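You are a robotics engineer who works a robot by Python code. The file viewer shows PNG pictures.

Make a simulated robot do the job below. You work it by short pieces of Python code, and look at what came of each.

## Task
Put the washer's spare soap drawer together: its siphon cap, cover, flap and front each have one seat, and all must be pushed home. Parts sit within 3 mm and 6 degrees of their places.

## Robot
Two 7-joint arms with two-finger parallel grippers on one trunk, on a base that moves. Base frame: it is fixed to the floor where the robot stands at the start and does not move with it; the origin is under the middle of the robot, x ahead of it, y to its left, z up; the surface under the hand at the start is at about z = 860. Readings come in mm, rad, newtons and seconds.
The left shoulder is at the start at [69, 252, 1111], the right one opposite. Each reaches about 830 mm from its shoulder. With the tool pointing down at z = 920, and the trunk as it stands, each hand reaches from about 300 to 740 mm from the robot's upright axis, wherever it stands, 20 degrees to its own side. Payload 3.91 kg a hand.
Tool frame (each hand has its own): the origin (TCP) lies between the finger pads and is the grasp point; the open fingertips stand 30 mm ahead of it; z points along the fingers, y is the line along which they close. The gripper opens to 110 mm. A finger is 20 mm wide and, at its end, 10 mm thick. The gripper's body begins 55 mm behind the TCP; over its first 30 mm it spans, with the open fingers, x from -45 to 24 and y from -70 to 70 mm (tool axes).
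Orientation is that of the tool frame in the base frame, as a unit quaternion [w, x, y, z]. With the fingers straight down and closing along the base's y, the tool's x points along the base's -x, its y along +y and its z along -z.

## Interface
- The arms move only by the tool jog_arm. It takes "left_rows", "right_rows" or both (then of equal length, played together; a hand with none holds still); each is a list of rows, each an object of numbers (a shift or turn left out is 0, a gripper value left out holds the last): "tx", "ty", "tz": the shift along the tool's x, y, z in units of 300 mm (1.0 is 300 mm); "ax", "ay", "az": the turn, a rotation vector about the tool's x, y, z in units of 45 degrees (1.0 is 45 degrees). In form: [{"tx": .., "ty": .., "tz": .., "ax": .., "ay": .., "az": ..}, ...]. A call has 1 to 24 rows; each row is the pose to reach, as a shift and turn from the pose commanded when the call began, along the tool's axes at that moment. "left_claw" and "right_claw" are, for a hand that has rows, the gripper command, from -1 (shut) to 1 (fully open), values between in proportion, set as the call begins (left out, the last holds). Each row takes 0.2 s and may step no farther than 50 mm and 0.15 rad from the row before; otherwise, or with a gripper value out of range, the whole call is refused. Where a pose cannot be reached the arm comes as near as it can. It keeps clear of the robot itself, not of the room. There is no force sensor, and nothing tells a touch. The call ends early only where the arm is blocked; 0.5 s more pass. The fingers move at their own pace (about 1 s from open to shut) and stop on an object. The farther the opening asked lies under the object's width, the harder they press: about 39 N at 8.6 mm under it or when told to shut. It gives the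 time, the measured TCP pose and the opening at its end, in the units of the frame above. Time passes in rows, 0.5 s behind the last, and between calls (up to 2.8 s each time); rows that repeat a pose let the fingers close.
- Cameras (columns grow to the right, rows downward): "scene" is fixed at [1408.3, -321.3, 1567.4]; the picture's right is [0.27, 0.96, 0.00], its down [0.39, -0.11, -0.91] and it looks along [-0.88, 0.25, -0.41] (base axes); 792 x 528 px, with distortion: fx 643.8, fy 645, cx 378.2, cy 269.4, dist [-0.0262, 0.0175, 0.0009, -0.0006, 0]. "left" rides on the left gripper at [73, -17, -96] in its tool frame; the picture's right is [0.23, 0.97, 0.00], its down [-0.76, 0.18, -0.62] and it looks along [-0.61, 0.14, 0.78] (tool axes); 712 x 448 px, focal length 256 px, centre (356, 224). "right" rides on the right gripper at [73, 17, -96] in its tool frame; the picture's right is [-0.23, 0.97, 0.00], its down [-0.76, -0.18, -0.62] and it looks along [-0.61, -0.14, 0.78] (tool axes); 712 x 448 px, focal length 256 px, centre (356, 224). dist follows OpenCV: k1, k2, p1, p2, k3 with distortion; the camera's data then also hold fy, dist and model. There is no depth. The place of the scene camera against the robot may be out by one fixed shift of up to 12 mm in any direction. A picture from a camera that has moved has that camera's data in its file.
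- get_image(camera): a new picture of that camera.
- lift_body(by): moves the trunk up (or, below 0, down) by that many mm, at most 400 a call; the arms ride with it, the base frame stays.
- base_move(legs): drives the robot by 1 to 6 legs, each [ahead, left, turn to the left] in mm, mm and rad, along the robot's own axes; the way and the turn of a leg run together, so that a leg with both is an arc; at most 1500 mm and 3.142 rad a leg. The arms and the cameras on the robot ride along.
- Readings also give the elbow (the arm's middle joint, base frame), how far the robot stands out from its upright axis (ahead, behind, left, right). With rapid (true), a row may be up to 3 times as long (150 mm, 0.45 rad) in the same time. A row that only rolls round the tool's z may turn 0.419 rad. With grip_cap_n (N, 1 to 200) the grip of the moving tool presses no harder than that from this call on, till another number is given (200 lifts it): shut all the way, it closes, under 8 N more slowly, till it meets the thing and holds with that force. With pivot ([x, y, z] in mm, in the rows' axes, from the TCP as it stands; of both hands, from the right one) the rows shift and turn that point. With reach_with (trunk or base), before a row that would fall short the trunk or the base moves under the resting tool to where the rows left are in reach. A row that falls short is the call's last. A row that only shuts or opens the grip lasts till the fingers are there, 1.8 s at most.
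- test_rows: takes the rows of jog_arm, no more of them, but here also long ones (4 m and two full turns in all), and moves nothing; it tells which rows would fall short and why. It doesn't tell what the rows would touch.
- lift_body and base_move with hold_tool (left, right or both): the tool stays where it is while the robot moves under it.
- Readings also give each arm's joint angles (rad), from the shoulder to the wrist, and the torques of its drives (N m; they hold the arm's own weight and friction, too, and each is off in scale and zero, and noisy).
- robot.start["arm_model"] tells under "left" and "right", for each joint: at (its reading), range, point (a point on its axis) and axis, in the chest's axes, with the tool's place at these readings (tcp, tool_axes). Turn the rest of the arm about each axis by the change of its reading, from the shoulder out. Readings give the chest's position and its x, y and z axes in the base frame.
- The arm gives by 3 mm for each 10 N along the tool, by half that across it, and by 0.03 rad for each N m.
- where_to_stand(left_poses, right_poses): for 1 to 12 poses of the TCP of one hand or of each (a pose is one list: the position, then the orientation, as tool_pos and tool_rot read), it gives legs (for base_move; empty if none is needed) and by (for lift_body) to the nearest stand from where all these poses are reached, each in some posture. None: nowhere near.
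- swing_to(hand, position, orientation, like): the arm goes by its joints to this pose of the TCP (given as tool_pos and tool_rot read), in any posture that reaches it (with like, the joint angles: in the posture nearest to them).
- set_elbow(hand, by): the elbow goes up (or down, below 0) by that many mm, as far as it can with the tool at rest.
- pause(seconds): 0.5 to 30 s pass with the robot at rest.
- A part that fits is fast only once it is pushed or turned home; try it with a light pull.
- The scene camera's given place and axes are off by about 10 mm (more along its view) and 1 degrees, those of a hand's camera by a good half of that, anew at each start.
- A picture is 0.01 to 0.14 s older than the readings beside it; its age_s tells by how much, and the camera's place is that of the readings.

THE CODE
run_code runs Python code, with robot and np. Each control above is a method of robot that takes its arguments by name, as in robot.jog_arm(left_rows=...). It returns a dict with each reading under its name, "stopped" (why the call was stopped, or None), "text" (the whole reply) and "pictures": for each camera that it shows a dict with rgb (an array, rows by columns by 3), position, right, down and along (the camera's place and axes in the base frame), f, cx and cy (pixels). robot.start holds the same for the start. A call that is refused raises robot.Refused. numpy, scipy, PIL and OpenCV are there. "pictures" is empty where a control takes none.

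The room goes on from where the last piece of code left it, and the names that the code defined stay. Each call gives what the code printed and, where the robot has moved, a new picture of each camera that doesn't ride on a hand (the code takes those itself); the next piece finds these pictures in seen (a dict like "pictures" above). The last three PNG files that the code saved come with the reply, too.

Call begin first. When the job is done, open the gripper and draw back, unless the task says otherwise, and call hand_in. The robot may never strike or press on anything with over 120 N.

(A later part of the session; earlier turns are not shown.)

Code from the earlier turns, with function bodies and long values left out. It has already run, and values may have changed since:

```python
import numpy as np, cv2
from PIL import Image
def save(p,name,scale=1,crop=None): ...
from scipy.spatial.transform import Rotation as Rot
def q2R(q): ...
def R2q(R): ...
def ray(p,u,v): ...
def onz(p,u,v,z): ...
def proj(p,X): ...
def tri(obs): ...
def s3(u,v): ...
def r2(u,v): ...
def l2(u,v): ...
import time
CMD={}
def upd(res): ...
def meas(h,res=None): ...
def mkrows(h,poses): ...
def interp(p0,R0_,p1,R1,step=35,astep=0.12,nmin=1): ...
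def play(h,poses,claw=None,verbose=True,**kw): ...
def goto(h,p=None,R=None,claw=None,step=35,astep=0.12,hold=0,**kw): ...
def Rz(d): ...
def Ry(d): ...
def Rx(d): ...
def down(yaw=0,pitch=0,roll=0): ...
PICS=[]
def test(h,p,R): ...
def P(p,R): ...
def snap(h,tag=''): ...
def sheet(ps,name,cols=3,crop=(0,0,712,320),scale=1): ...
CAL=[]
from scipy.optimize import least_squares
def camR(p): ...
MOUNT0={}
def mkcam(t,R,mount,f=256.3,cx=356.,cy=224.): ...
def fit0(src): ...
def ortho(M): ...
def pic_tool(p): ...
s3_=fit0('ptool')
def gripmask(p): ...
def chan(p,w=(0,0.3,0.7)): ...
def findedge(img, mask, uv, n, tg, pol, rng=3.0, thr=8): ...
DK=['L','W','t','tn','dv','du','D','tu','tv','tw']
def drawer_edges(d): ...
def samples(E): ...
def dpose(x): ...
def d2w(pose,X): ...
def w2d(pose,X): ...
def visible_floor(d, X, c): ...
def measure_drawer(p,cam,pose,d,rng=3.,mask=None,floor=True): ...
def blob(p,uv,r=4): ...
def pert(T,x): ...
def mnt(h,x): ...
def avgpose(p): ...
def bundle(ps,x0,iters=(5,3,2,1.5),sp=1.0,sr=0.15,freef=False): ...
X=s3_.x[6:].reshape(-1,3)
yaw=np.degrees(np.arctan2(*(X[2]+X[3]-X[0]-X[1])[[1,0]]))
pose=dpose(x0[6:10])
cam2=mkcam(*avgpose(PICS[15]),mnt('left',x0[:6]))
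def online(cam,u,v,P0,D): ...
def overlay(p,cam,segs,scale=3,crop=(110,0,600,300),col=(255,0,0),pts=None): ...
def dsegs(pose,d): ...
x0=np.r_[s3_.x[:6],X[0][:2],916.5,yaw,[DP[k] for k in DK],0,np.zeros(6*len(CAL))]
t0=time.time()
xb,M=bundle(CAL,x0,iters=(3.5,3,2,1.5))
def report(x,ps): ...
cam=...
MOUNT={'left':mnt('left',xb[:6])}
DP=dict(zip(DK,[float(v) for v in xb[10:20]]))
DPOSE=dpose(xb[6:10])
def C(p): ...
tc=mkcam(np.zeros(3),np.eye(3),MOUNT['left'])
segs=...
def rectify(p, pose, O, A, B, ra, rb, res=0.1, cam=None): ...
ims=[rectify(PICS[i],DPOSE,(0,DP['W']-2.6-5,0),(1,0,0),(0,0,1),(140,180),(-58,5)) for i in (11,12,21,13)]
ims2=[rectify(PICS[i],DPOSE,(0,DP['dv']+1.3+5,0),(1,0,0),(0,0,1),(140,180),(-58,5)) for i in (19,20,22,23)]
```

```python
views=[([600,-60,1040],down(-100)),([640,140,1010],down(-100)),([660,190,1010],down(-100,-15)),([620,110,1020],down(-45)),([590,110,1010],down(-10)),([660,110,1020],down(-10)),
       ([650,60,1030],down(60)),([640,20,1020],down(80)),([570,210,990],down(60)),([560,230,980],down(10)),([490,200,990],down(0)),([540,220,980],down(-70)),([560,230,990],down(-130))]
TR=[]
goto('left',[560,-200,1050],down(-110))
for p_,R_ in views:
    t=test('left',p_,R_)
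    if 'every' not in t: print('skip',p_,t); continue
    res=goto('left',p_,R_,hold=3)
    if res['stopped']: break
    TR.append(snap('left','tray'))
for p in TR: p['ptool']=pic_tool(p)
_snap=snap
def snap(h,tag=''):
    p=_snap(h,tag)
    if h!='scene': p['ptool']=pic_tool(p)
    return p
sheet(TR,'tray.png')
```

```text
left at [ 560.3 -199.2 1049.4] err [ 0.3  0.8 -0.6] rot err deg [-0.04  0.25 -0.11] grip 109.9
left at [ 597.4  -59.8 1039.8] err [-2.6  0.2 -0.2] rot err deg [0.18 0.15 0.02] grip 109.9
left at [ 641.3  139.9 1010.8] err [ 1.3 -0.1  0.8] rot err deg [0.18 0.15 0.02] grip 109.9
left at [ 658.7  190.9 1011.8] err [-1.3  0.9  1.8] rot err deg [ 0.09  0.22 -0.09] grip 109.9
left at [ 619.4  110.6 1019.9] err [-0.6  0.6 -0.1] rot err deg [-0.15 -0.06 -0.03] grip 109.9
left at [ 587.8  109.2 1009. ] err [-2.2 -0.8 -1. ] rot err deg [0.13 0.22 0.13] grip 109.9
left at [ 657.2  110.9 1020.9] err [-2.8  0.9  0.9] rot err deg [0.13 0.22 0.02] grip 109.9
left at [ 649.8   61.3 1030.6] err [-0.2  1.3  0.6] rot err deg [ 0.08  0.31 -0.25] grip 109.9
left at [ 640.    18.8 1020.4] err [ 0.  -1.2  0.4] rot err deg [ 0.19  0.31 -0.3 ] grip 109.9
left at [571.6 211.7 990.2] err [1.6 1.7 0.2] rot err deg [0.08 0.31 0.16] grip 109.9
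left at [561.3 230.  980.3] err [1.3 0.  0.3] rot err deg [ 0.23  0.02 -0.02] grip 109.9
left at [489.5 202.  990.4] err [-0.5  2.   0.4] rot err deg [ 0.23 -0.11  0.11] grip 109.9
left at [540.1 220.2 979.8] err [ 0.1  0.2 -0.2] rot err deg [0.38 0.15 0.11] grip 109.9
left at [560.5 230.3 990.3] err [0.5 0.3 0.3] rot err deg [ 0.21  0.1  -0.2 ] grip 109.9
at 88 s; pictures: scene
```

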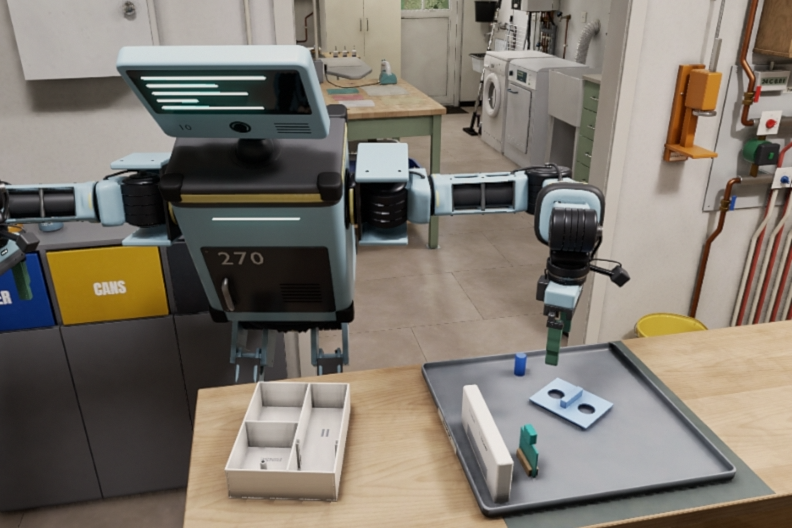

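View /workdir/runs/start0/tray.png

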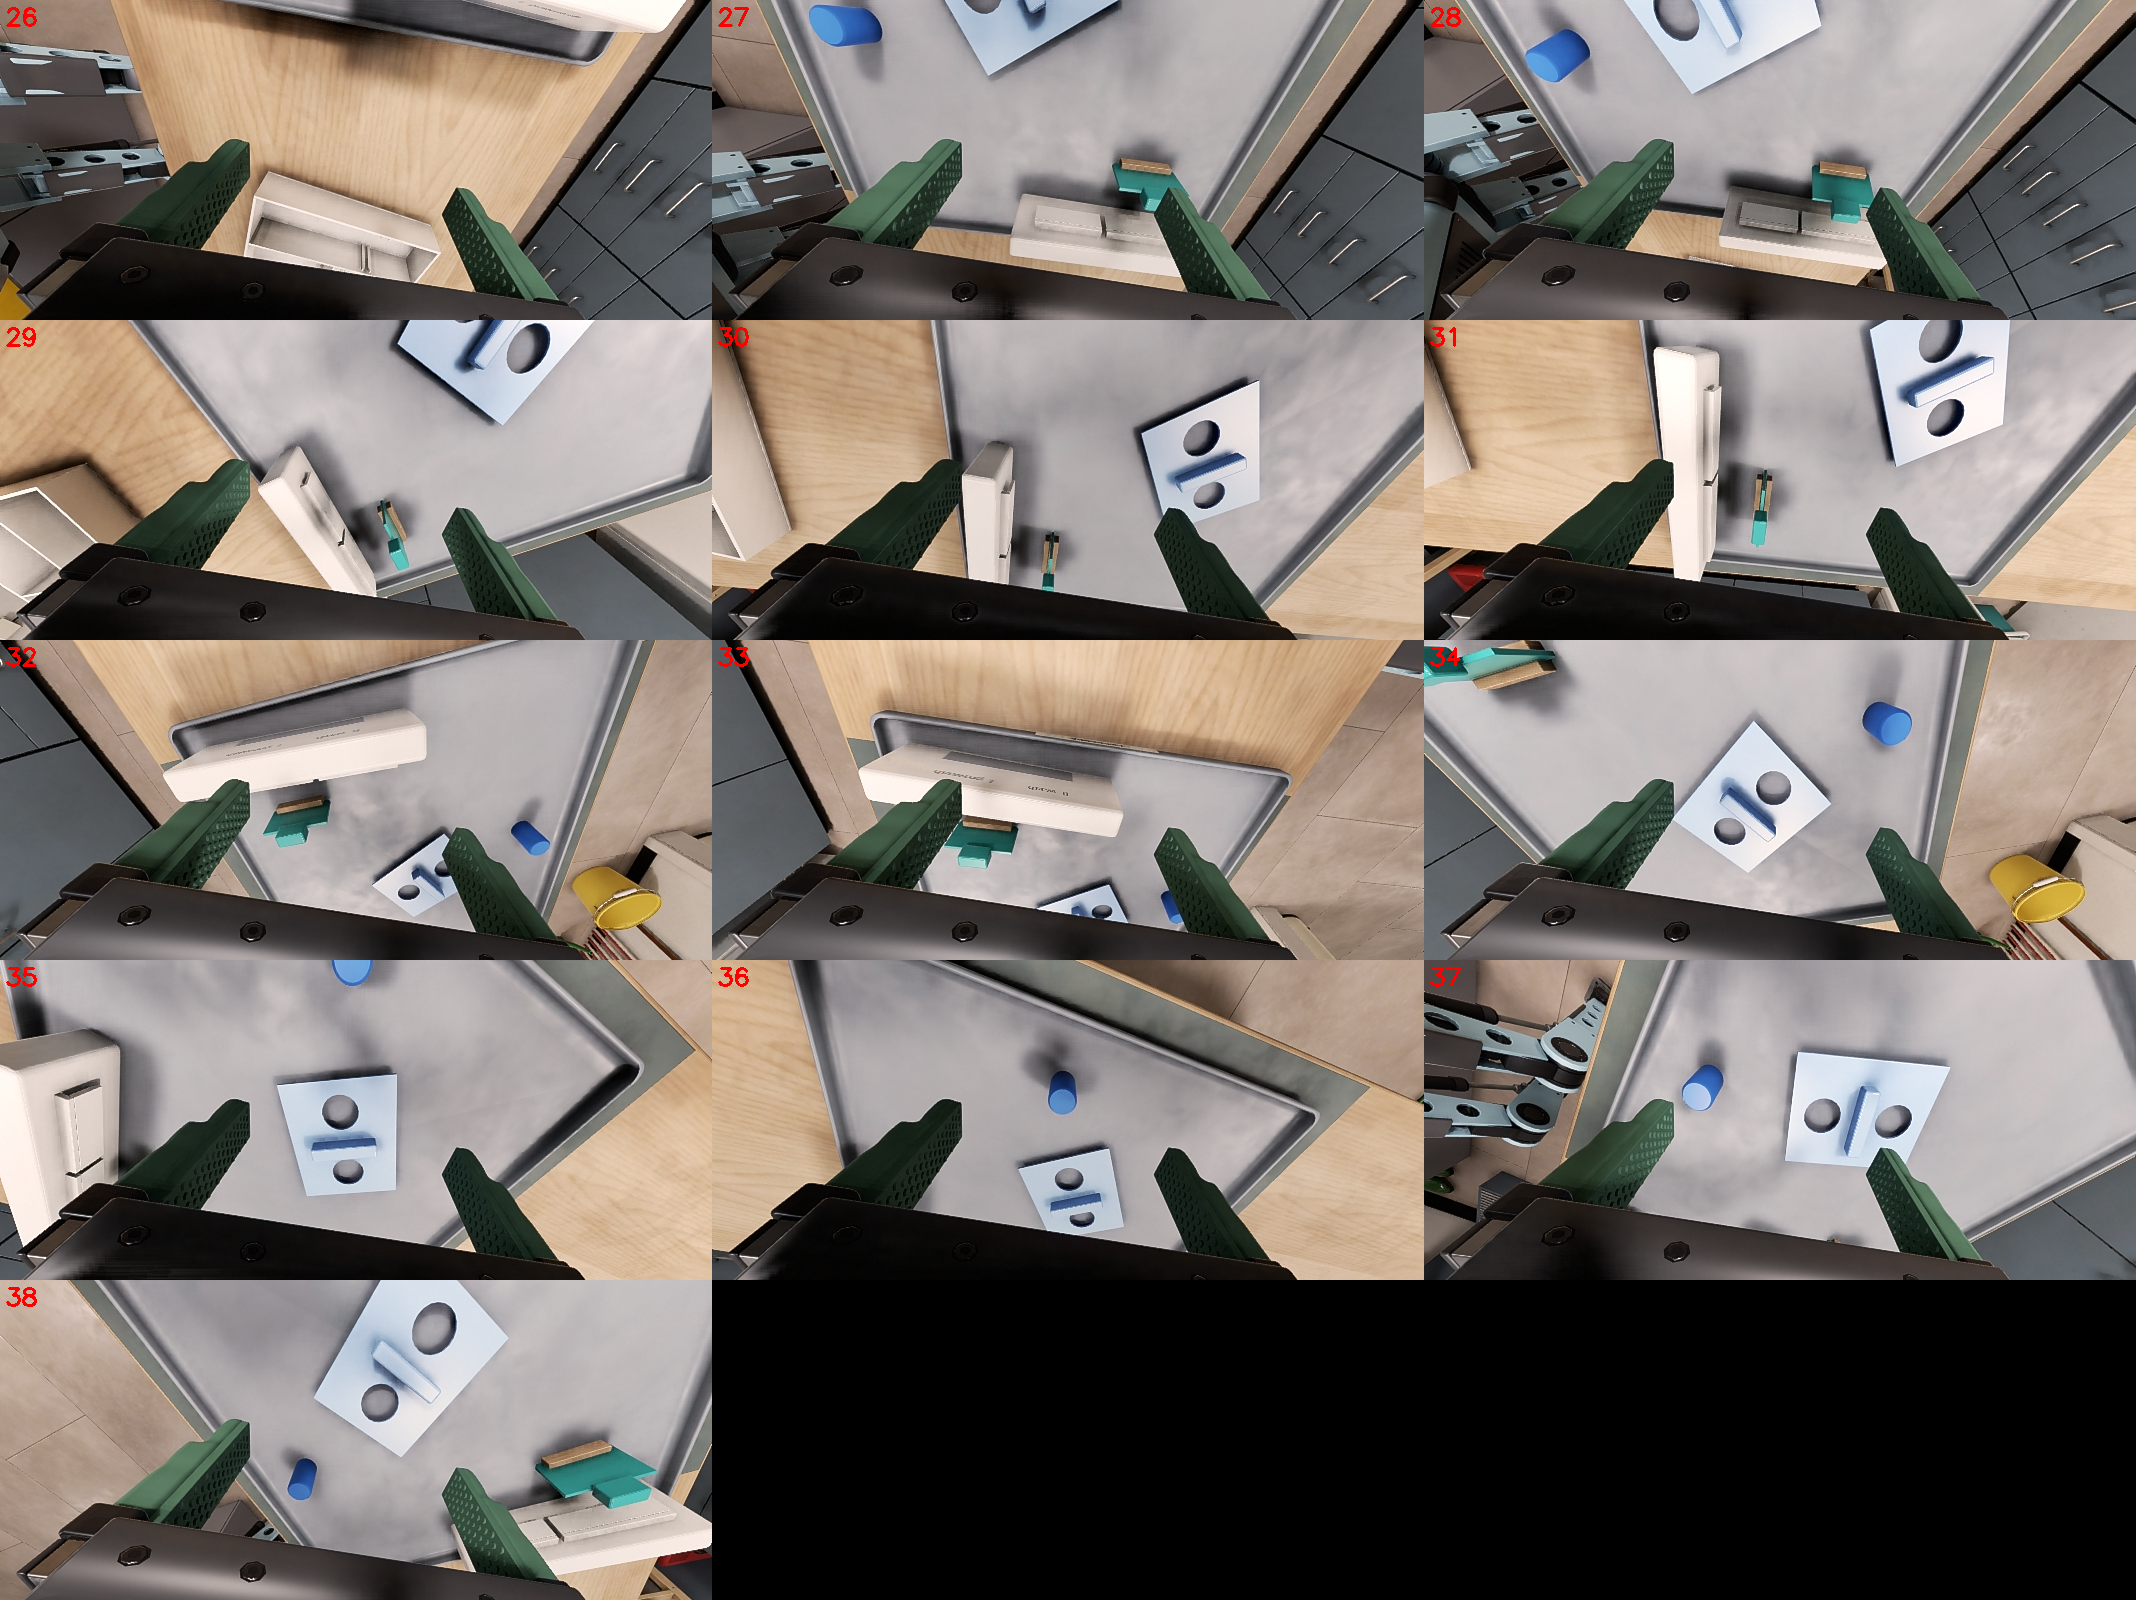

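```python
def T3(d): return tri([(C(PICS[i]),uv[0]%712,uv[1]%320) for i,uv in d.items()])
cov=dict(A={30:(1141,433),31:(1870,330),34:(1754,721),35:(277,1076),37:(1785,1160),38:(401,1456),29:(397,344),27:(989,75),28:(1693,93)},
B={30:(1259,380),34:(1831,803),35:(396,1074),37:(1799,1052),38:(314,1397)},C={30:(1259,501),31:(2003,424),34:(1748,872),35:(395,1190),37:(1950,1067)},
D={31:(1896,466),35:(307,1195),38:(509,1338),29:(502,425),28:(1820,28)})
CV={}
for k,d in cov.items(): CV[k],e=T3(d); print(k,CV[k],e)
print(np.linalg.norm(CV['A']-CV['B']),np.linalg.norm(CV['C']-CV['D']),np.linalg.norm(CV['A']-CV['D']),np.linalg.norm(CV['C']-CV['B']))
cc=np.mean(list(CV.values()),0); dd=CV['C']+CV['D']-CV['A']-CV['B']; cyaw=np.degrees(np.arctan2(dd[1],dd[0])); print(cc,cyaw)
COV=(cc,Rz(cyaw))
capT,e=T3({34:(1892,727),36:(1062,1099),37:(1697,1095),38:(300,1487),32:(537,845),27:(822,24),28:(1542,62)}); print('cap',capT,e)
ims=[rectify(PICS[i],COV,(0,0,0),(1,0,0),(0,1,0),(-65,65),(-55,55),0.2) for i in (35,37,38,34)]
Image.fromarray(np.vstack([np.hstack(ims[:2]),np.hstack(ims[2:])])).save('a.png')
def zoom(p,crop,s):
    im=cv2.resize(np.ascontiguousarray(p['rgb'][crop[1]:crop[3],crop[0]:crop[2]]),None,fx=s,fy=s,interpolation=cv2.INTER_CUBIC)
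    for x in range((crop[0]+9)//10*10,crop[2],10):
        X=int((x-crop[0]+.5)*s); cv2.line(im,(X,0),(X,6),(255,0,0),1)
        if x%20==0: cv2.putText(im,str(x),(X-13,18),0,0.42,(255,0,0),1)
    for y in range((crop[1]+9)//10*10,crop[3],10):
        Y=int((y-crop[1]+.5)*s); cv2.line(im,(0,Y),(6,Y),(255,0,0),1)
        if y%20==0: cv2.putText(im,str(y),(8,Y+4),0,0.42,(255,0,0),1)
    cv2.putText(im,'#%d'%p['id'],(im.shape[1]-50,im.shape[0]-15),0,0.5,(0,0,255),1)
    return im
def grid(ims,cols,name):
    h=max(i.shape[0] for i in ims); w=max(i.shape[1] for i in ims)
    ims=[np.pad(i,((0,h-i.shape[0]),(0,w-i.shape[1]),(0,0))) for i in ims]
    while len(ims)%cols: ims.append(np.zeros_like(ims[0]))
    Image.fromarray(np.vstack([np.hstack(ims[i:i+cols]) for i in range(0,len(ims),cols)])).save(name)
grid([zoom(PICS[35],(0,50,160,270),5),zoom(PICS[31],(210,10,370,270),4)],2,'b.png')
grid([zoom(PICS[38],(440,140,712,310),5)],1,'c.png')
```

```text
A [577.62 172.16 874.  ] [0.76, 1.78, 1.3, 5.32, 1.19, 0.84, 1.99, 1.03, 0.25]
B [535.42 253.19 875.32] [1.23, 0.49, 0.36, 0.48, 0.26]
C [634.02 305.52 877.77] [0.45, 1.11, 1.17, 0.38, 0.63]
D [676.7  225.12 877.39] [0.93, 0.86, 0.81, 1.27, 0.48]
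91.3783302913642 91.02911157873874 112.39707385547763 111.65940037831515
[605.94 239.   876.12] 28.041722816293344
cap [488.69 198.53 902.86] [2.42, 0.99, 1.16, 2.42, 1.11, 4.38, 2.57]
at 88 s; pictures: a.png, b.png, c.png
```

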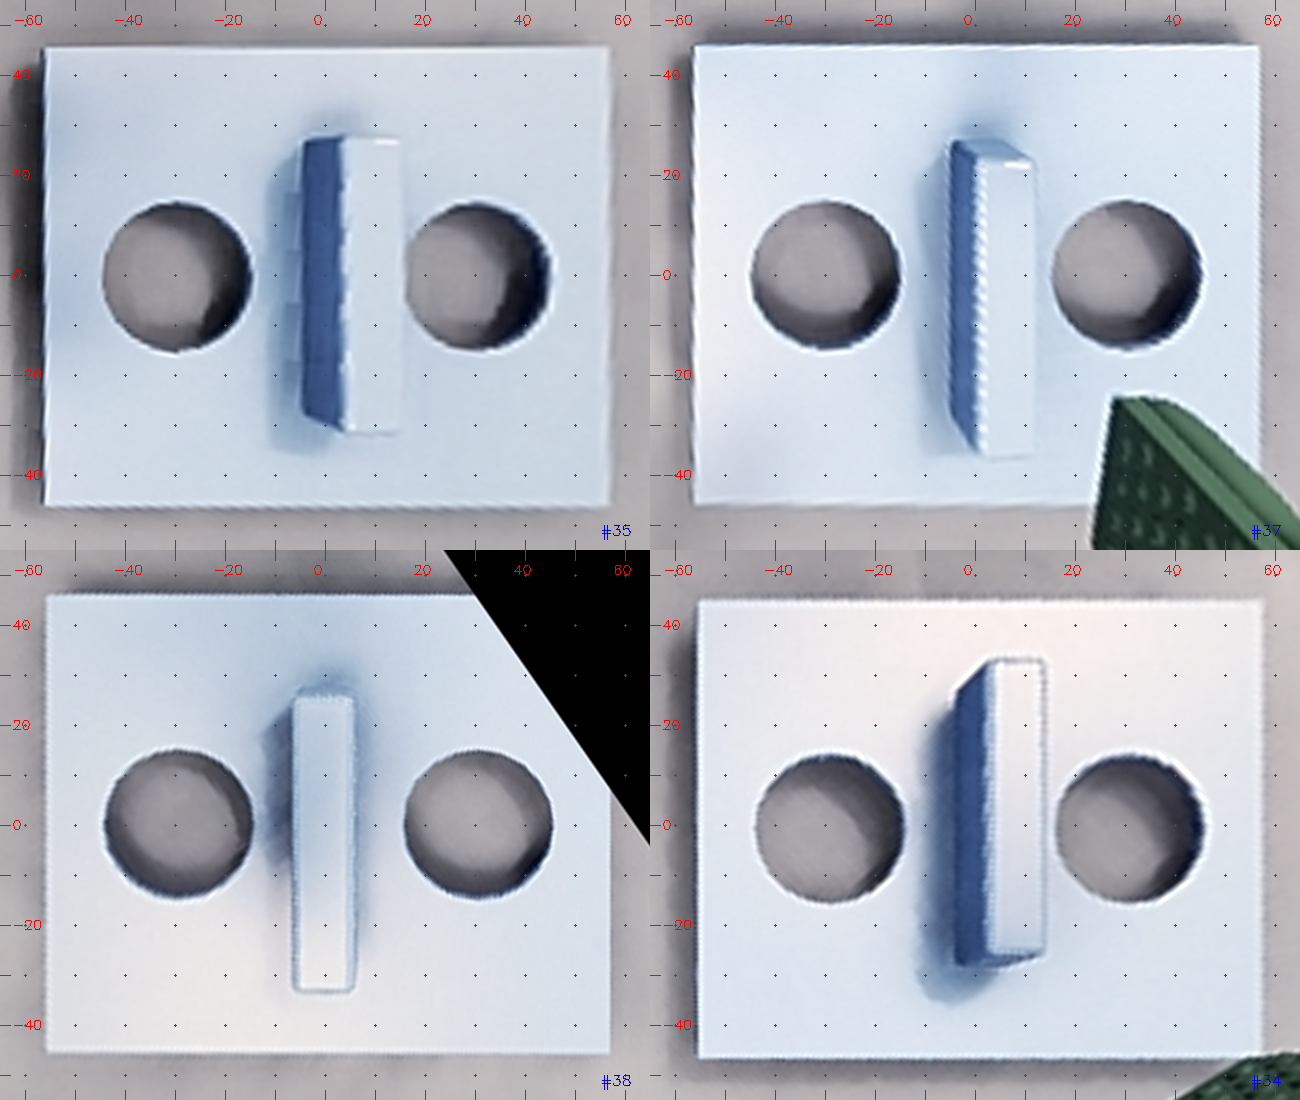

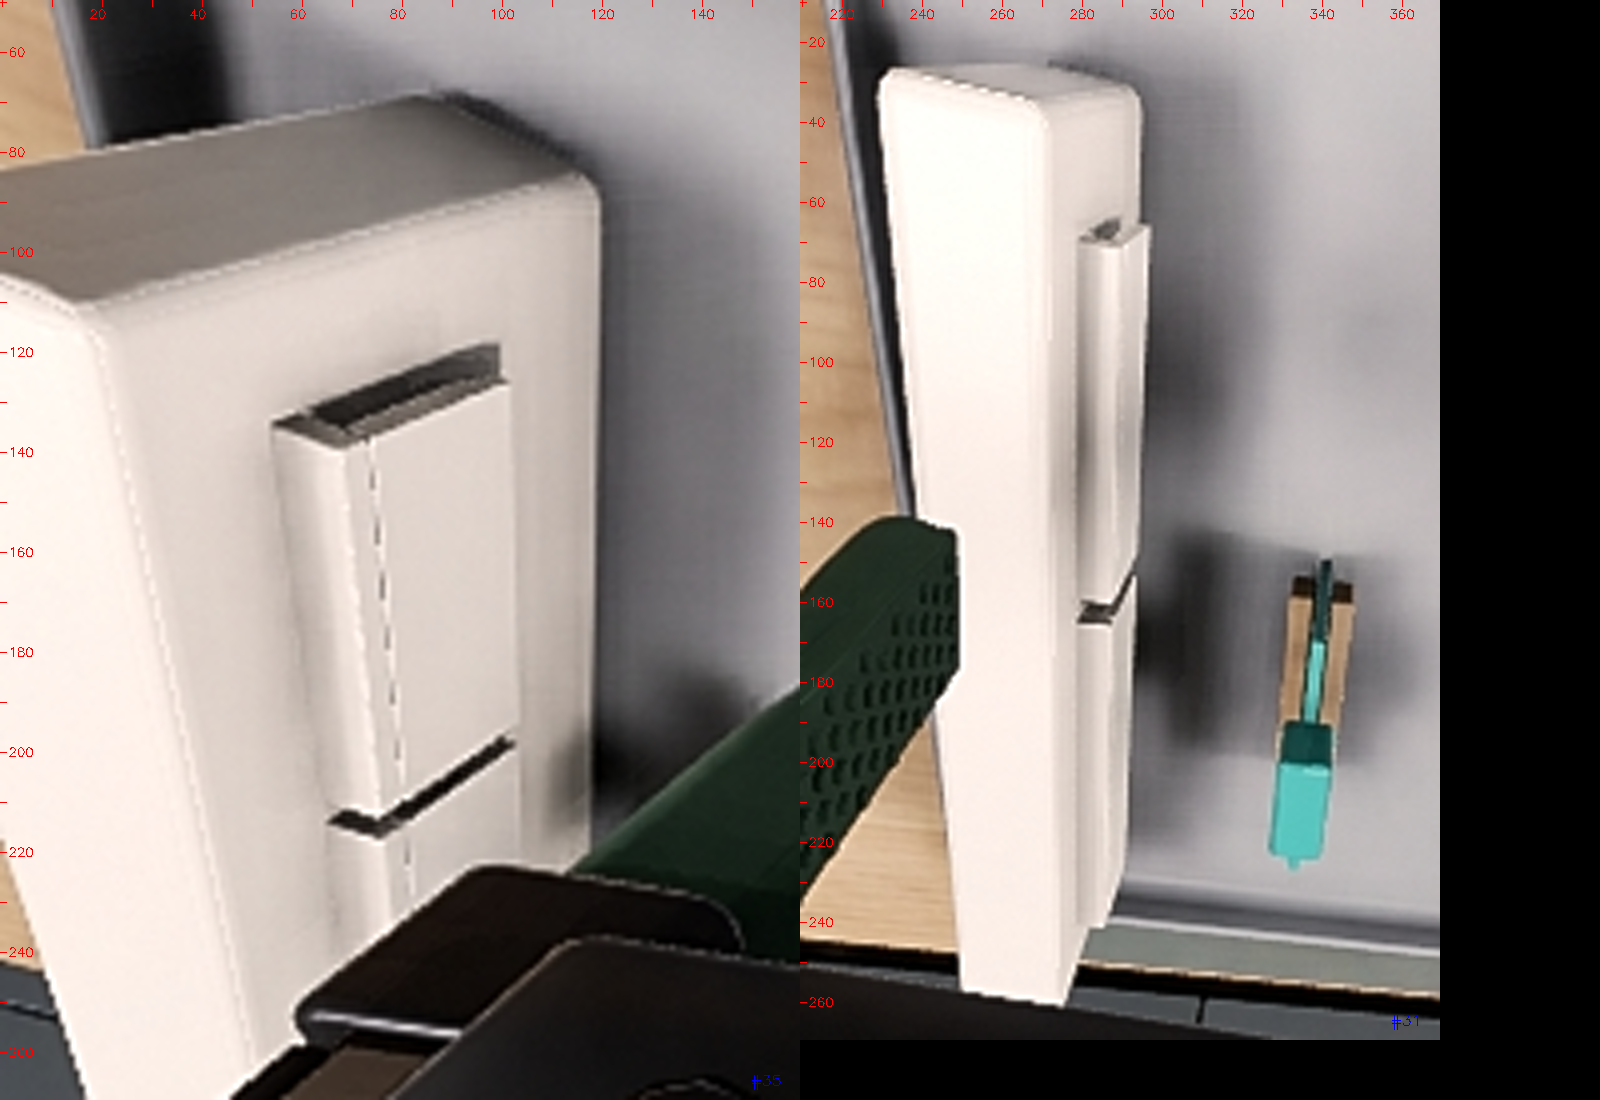

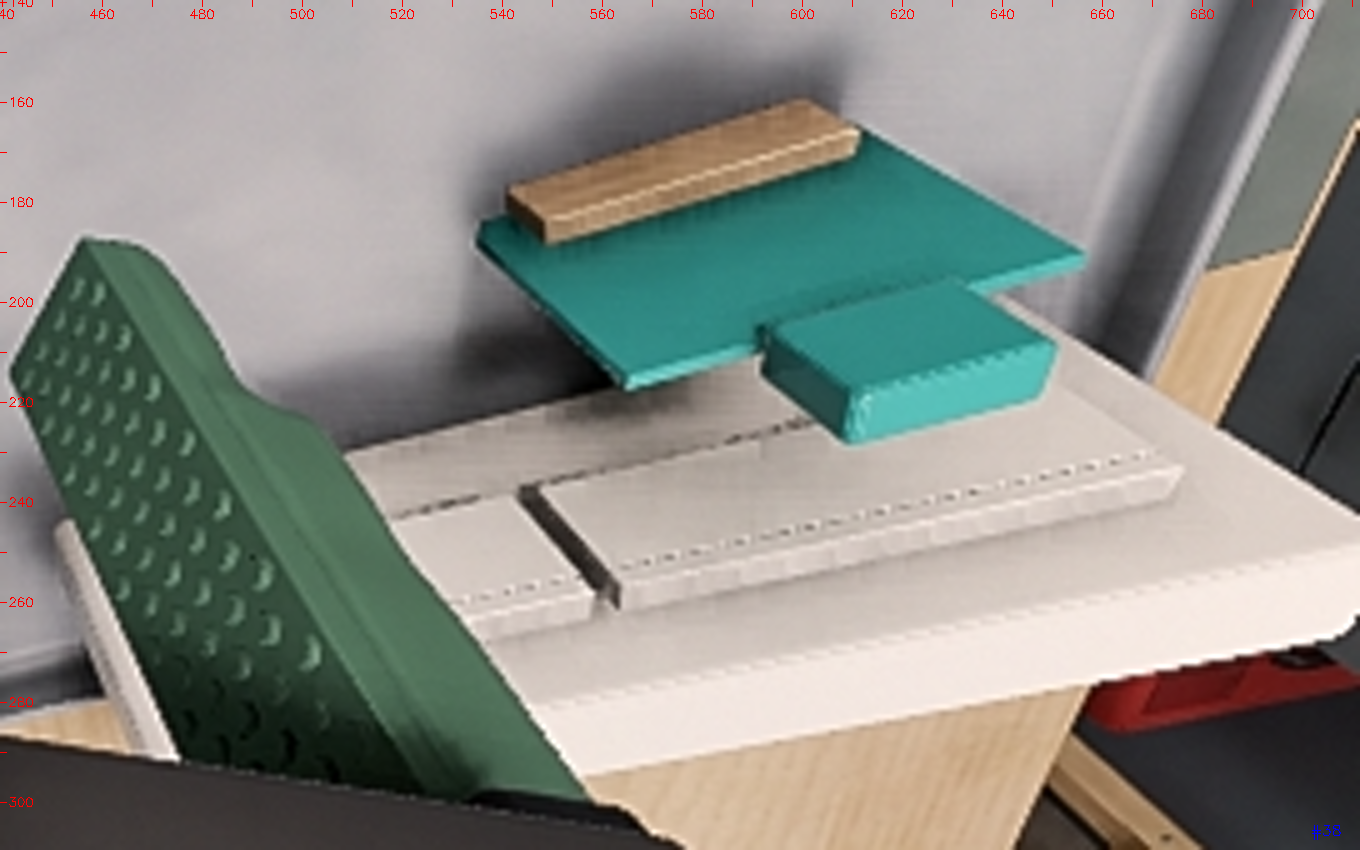

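```python
from scipy.spatial import ConvexHull
def hull_meas(p,cam,Pw,img,pol,rng,mask,spacing=3,thr=10,keep=None):
    uv=proj(cam,Pw); hv=ConvexHull(uv).vertices; cen=uv[hv].mean(0); I=[];J=[];Sx=[]; acc=0
    for a,b in zip(hv,np.roll(hv,-1)):
        Ln=np.linalg.norm(uv[b]-uv[a]); 
        while acc<Ln:
            I.append(a);J.append(b);Sx.append(acc/Ln); acc+=spacing
        acc-=Ln
    I=np.array(I);J=np.array(J);Sx=np.array(Sx)[:,None]
    q=uv[I]*(1-Sx)+uv[J]*Sx; tg=uv[J]-uv[I]; tg/=np.linalg.norm(tg,axis=1)[:,None]; n=np.stack([-tg[:,1],tg[:,0]],1); n*=np.sign(((q-cen)*n).sum(1))[:,None]
    off,ok=findedge(img,mask,q,n,tg*0.6,pol,rng,thr)
    if keep is not None: ok&=keep(q)
    return I[ok],J[ok],(q+n*off[:,None])[ok]
def linedist(uv,I,J,q):
    tg=uv[J]-uv[I]; tg/=np.linalg.norm(tg,axis=1)[:,None]; return (q-uv[I])[:,0]*tg[:,1]-(q-uv[I])[:,1]*tg[:,0]
def rob(r,s=0.4):
    r=r/s; return np.sign(r)*np.sqrt(np.log1p(r*r))
def fit_hull(model,x0,ps,cams,w=(1,0,0),pol=1,prior=None,iters=(4,3,2,1.5),masks=None,thr=10,keep=None):
    x=np.array(x0,float)
    for rng in iters:
        M=[hull_meas(p,c,model(x),chan(p,w),pol,rng,gripmask(p) if masks is None else masks[k],thr=thr,keep=keep) for k,(p,c) in enumerate(zip(ps,cams))]
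        def f(x):
            Pw=model(x); out=[rob(linedist(proj(c,Pw),*m)) for c,m in zip(cams,M) if len(m[0])]
            if prior is not None: out.append((x-np.array(x0))/np.array(prior))
            return np.concatenate(out)
        s=least_squares(f,x); x=s.x
    print('fit',x,'per view rms',[round(float(np.sqrt(np.mean(linedist(proj(c,model(x)),*m)**2))),2) for c,m in zip(cams,M) if len(m[0])])
    return x,M
def hullsegs(cam,Pw):
    hv=ConvexHull(proj(cam,Pw)).vertices; return [(Pw[a],Pw[b]) for a,b in zip(hv,np.roll(hv,-1))]
def around(cam,X,r):
    u,v=proj(cam,X)[0]; u=int(np.clip(u,r,712-r)); v=int(np.clip(v,r,448-r)); return (u-r,v-r,u+r,v+r)
th=np.linspace(0,2*np.pi,48,endpoint=False)
def cyl(r,z0,z1,ch=1.0): return np.vstack([np.stack([rr*np.cos(th),rr*np.sin(th),np.full(48,zz)],1) for rr,zz in ((r-0.3,z0),(r,z0+0.5),(r,z1-ch),(r-ch,z1))])
capm=lambda x: cyl(x[2],x[3],x[4])+[x[0],x[1],0]
ps=[PICS[i] for i in (34,36,37,38,32,27,28)]; cams=[C(p) for p in ps]
xc,M=fit_hull(capm,[488.7,198.5,10,865,903],ps,cams,iters=(5,4,3,2))
grid([overlay(p,c,hullsegs(c,capm(xc)),4,around(c,[xc[0],xc[1],885],45),pts=m[2]) for p,c,m in zip(ps,cams,M)],4,'a.png')
```

```text
fit [489.28 197.81  10.41 866.24 906.46] per view rms [1.53, 0.43, 0.4, 0.85, 0.26, 0.89, 1.16]
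at 88 s; pictures: a.png
```

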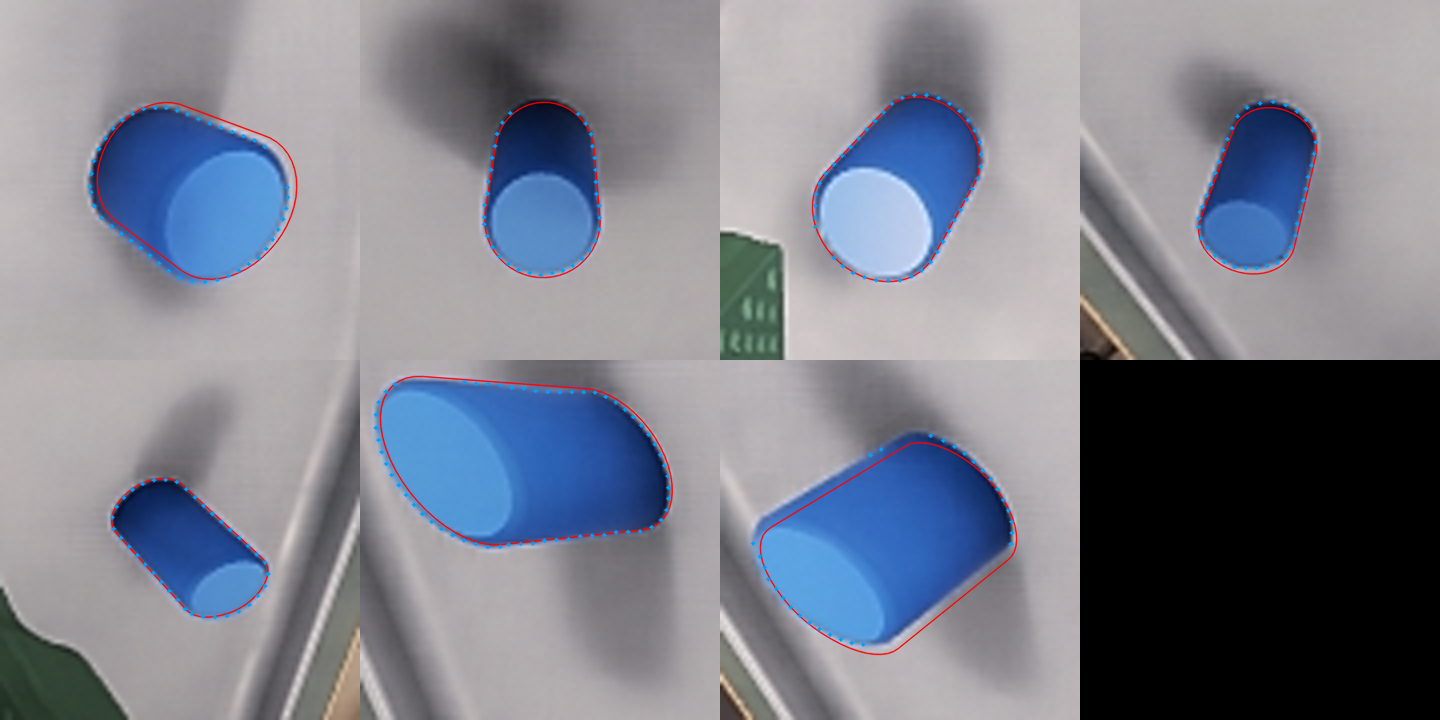

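```python
def claw_for(w): return float(np.clip(w/110*2-1,-1,1))
DY=float(xb[9])
goto('left',[489.3,197.8,990],down(DY),claw=claw_for(56))
goto('left',[489.3,197.8,950],down(DY),hold=3,step=20)
p=snap('left'); c=C(p)
x1,M=fit_hull(capm,xc,[p],[c],prior=[5,5,0.01,0.01,0.01],iters=(6,4,3,2))
T=avgpose(p); print('tool',T[0],'cap in tool',T[1].T@(np.r_[x1[:2],906.5]-T[0]))
Image.fromarray(overlay(p,c,hullsegs(c,capm(x1)),3,pts=M[0][2])).save('a.png')
```

```text
left at [489.5 198.7 989.8] err [ 0.2  0.9 -0.2] rot err deg [0.36 0.06 0.27] grip 56.0
left at [486.1 198.2 951.1] err [-3.2  0.4  1.1] rot err deg [ 0.24  0.08 -0.08] grip 56.0
fit [490.49 198.52  10.41 866.24 906.46] per view rms [0.12]
tool [486.71 197.12 951.88] cap in tool [-3.25  2.33 45.38]
at 93 s; pictures: scene, a.png
```

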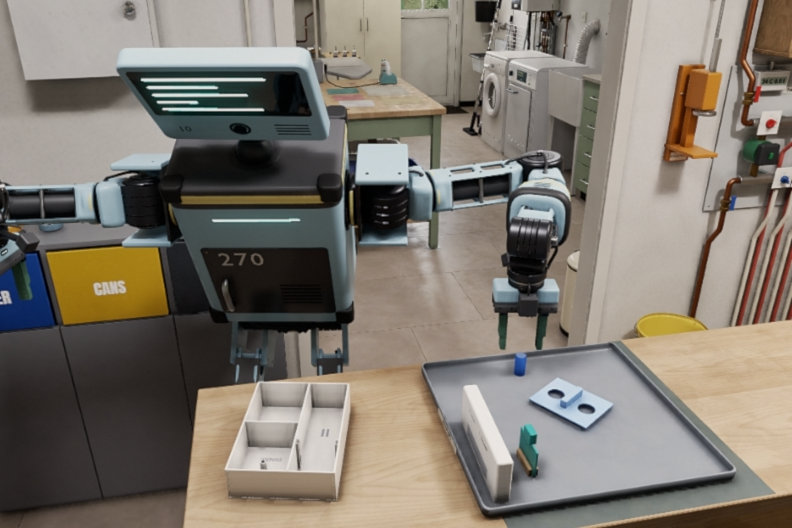

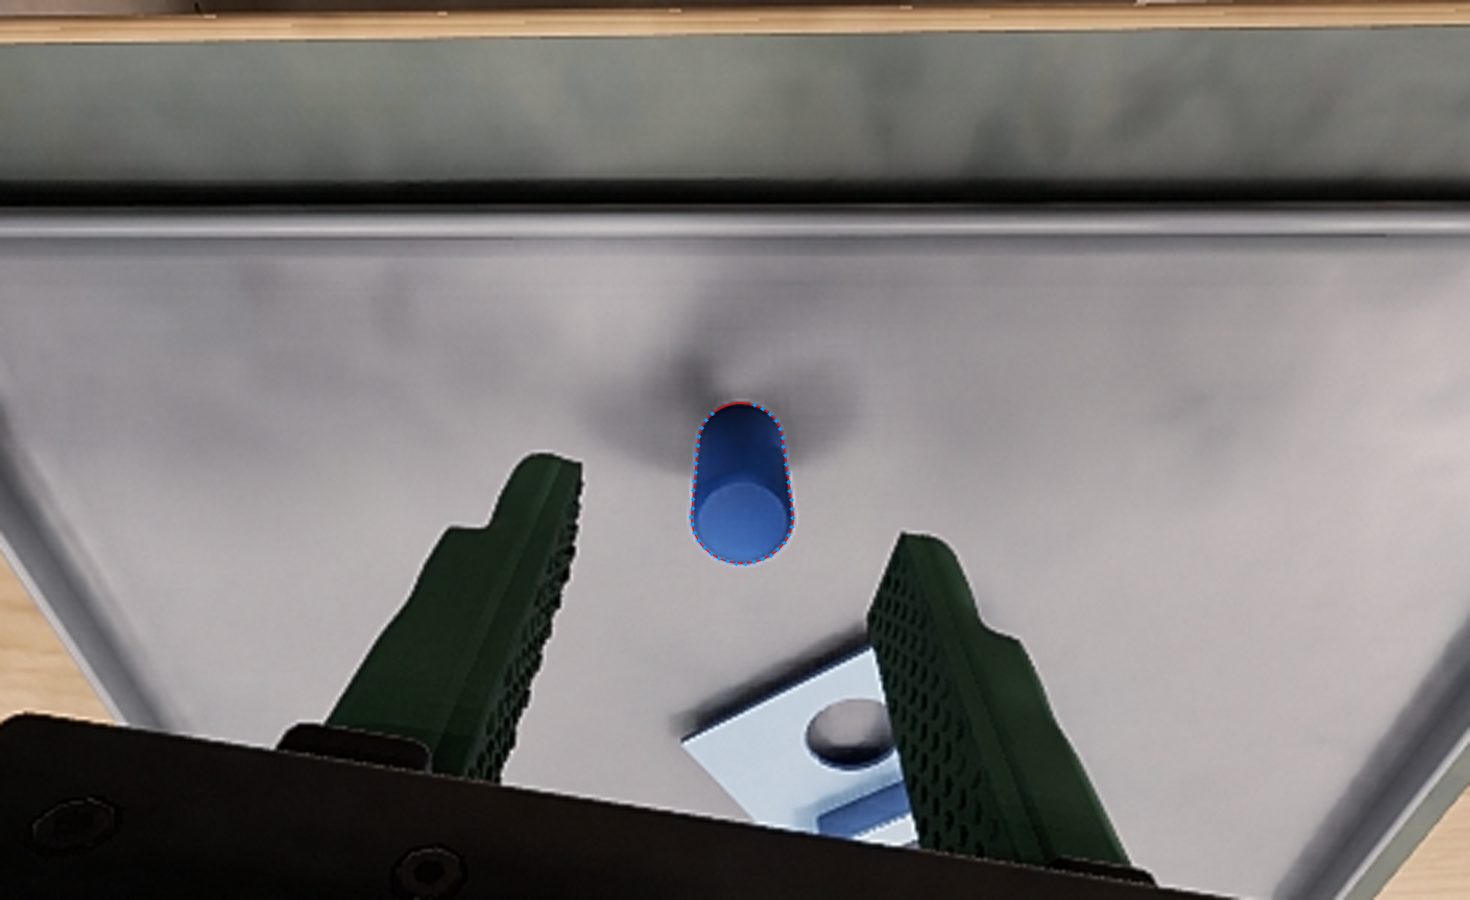

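```python
def nudge(d,h='left',R=None,step=10,hold=3,**kw):
    return goto(h,CMD[h][0]+np.array(d,float),R,step=step,hold=hold,**kw)
nudge([490.3-486.7,198.4-197.1,-36])
p=snap('left'); c=C(p)
x1,M=fit_hull(capm,x1,[p],[c],prior=[5,5,0.01,0.01,0.01],iters=(6,4,3,2))
T=avgpose(p); print('tool',T[0],'cap in tool',T[1].T@(np.r_[x1[:2],906.5]-T[0]))
Image.fromarray(overlay(p,c,hullsegs(c,capm(x1)),3,pts=M[0][2])).save('a.png')
```

```text
left at [490.6 199.6 915. ] err [-2.3  0.5  1. ] rot err deg [ 0.24  0.08 -0.08] grip 56.0
fit [488.97 198.12  10.41 866.24 906.46] per view rms [0.22]
tool [491.08 199.24 915.2 ] cap in tool [ 1.63 -1.76  8.7 ]
at 94 s; pictures: scene, a.png
```

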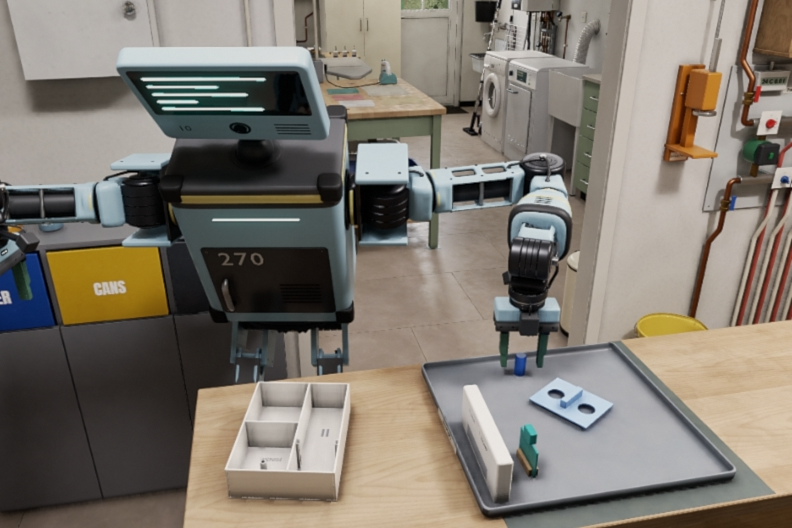

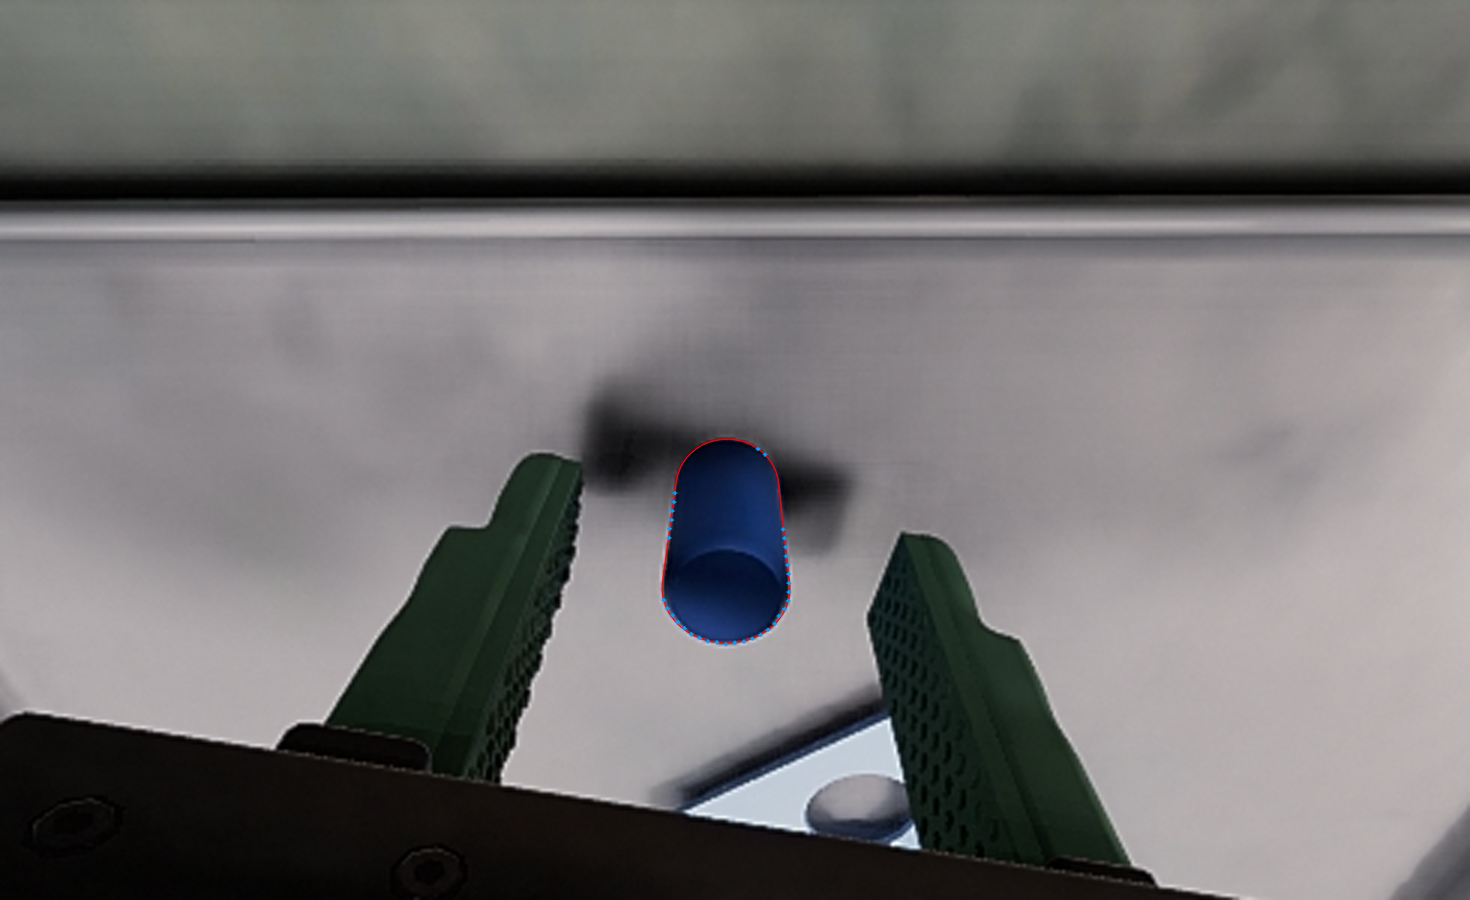

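```python
def grip(w,h='left',n=5,**kw):
    return play(h,[CMD[h]]*n,claw=claw_for(w),**kw)
nudge([-2.0,-1.1,0])
grip(30,n=3)
p=snap('left'); c=C(p)
x1,M=fit_hull(capm,x1,[p],[c],prior=[5,5,0.01,0.01,0.01],iters=(4,3,2))
T=avgpose(p); e=T[1].T@(np.r_[x1[:2],906.5]-T[0]); print('tool',T[0],'cap in tool',e)
if np.abs(e[:2]).max()<1.5:
    grip(0,n=5,grip_cap_n=30)
p2=snap('left')
grid([overlay(p,c,hullsegs(c,capm(x1)),5,(280,110,440,280),pts=M[0][2]),zoom(p2,(280,110,440,280),5)],2,'a.png')
```

```text
left at [488.8 198.6 916.2] err [-2.1  0.6  2.2] rot err deg [ 0.24  0.08 -0.08] grip 56.0
left at [488.8 198.6 916.2] err [-2.1  0.6  2.2] rot err deg [ 0.24  0.08 -0.08] grip 29.5
fit [489.48 197.37  10.41 866.24 906.46] per view rms [0.14]
tool [489.88 197.38 915.72] cap in tool [ 0.35 -0.16  9.22]
left at [488.8 198.6 916.1] err [-2.1  0.6  2.1] rot err deg [ 0.24  0.08 -0.08] grip 19.8
at 98 s; pictures: scene, a.png
```

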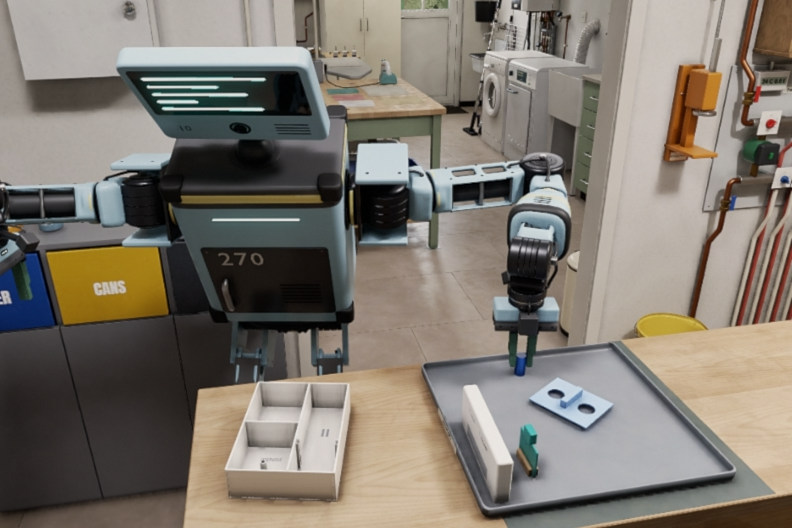

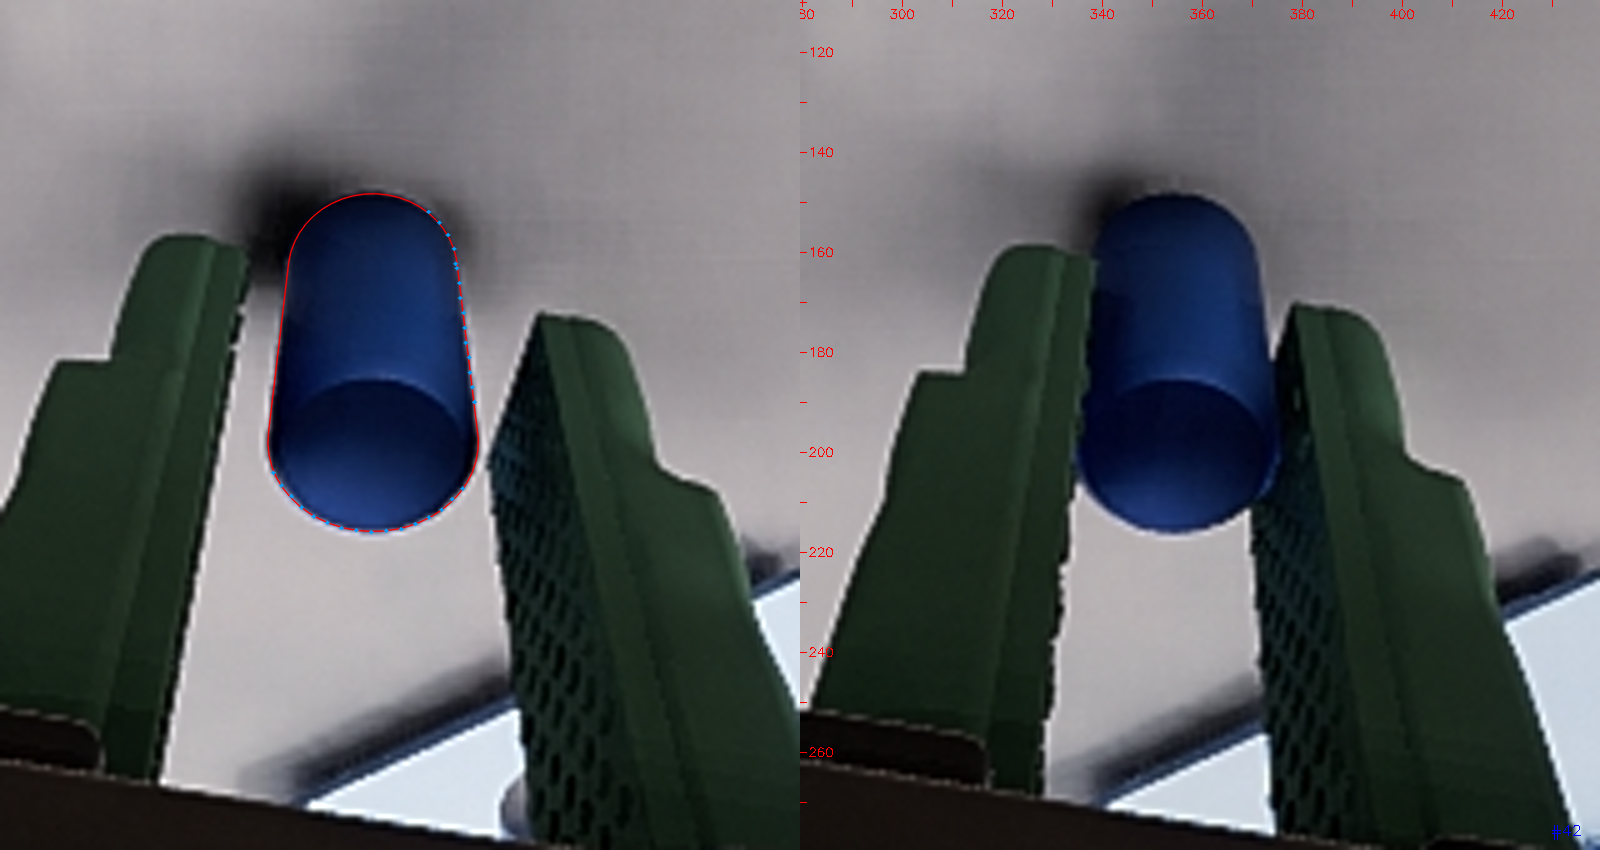

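```python
nudge([0,0,30],step=10,hold=0)
goto('left',[489,198,1040],down(DY))
tube=d2w(DPOSE,[DP['tu'],DP['tv'],DP['tw']])[0]; print('tube top',tube)
goto('left',[tube[0],tube[1],1040],down(DY))
goto('left',[tube[0],tube[1],985],down(DY),hold=3,step=20)
p=snap('left'); save(p,'a.png',3,(110,0,600,300))
def cam2tool(h,campos,R): return np.array(campos)-R@MOUNT0[h][0]
Rr=down(DY+90,-25); pr=cam2tool('right',d2w(DPOSE,[170,-190,130])[0],Rr); print(pr,w2d(DPOSE,pr+Rr@[0,0,30]))
p0,R0_=CMD['right']
mid=(np.array([450,-600,1060.]),down(-200))
rows=mkrows('right',interp(p0,R0_,*mid,100,0.3)+interp(*mid,pr,Rr,100,0.3)); print(robot.test_rows(right_rows=rows)['text'])
```

```text
left at [490.2 197.7 944.6] err [-0.7 -0.3  0.6] rot err deg [ 0.24  0.08 -0.08] grip 19.8
left at [ 488.6  196.7 1039.4] err [-0.4 -1.3 -0.6] rot err deg [ 0.24  0.08 -0.08] grip 19.8
tube top [ 635.24 -298.42  897.87]
left at [ 633.4 -298.  1040. ] err [-1.84  0.42  0.  ] rot err deg [ 0.23 -0.04 -0.08] grip 19.8
left at [ 634.3 -296.2  984. ] err [-0.94  2.22 -1.  ] rot err deg [ 0.24  0.08 -0.08] grip 19.8
[ 601.1  -423.27  990.1 ] [[187.   -70.59  46.66]]
right hand would fall short: row 12 (row 12: joint 7 at its end (1 is at the shoulder); short by 5.0 mm and 0.663 rad; another posture of the arm reaches the last pose; with reach_with the robot looks for a place from which the rows are in reach)
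at 105 s; pictures: scene, a.png
```

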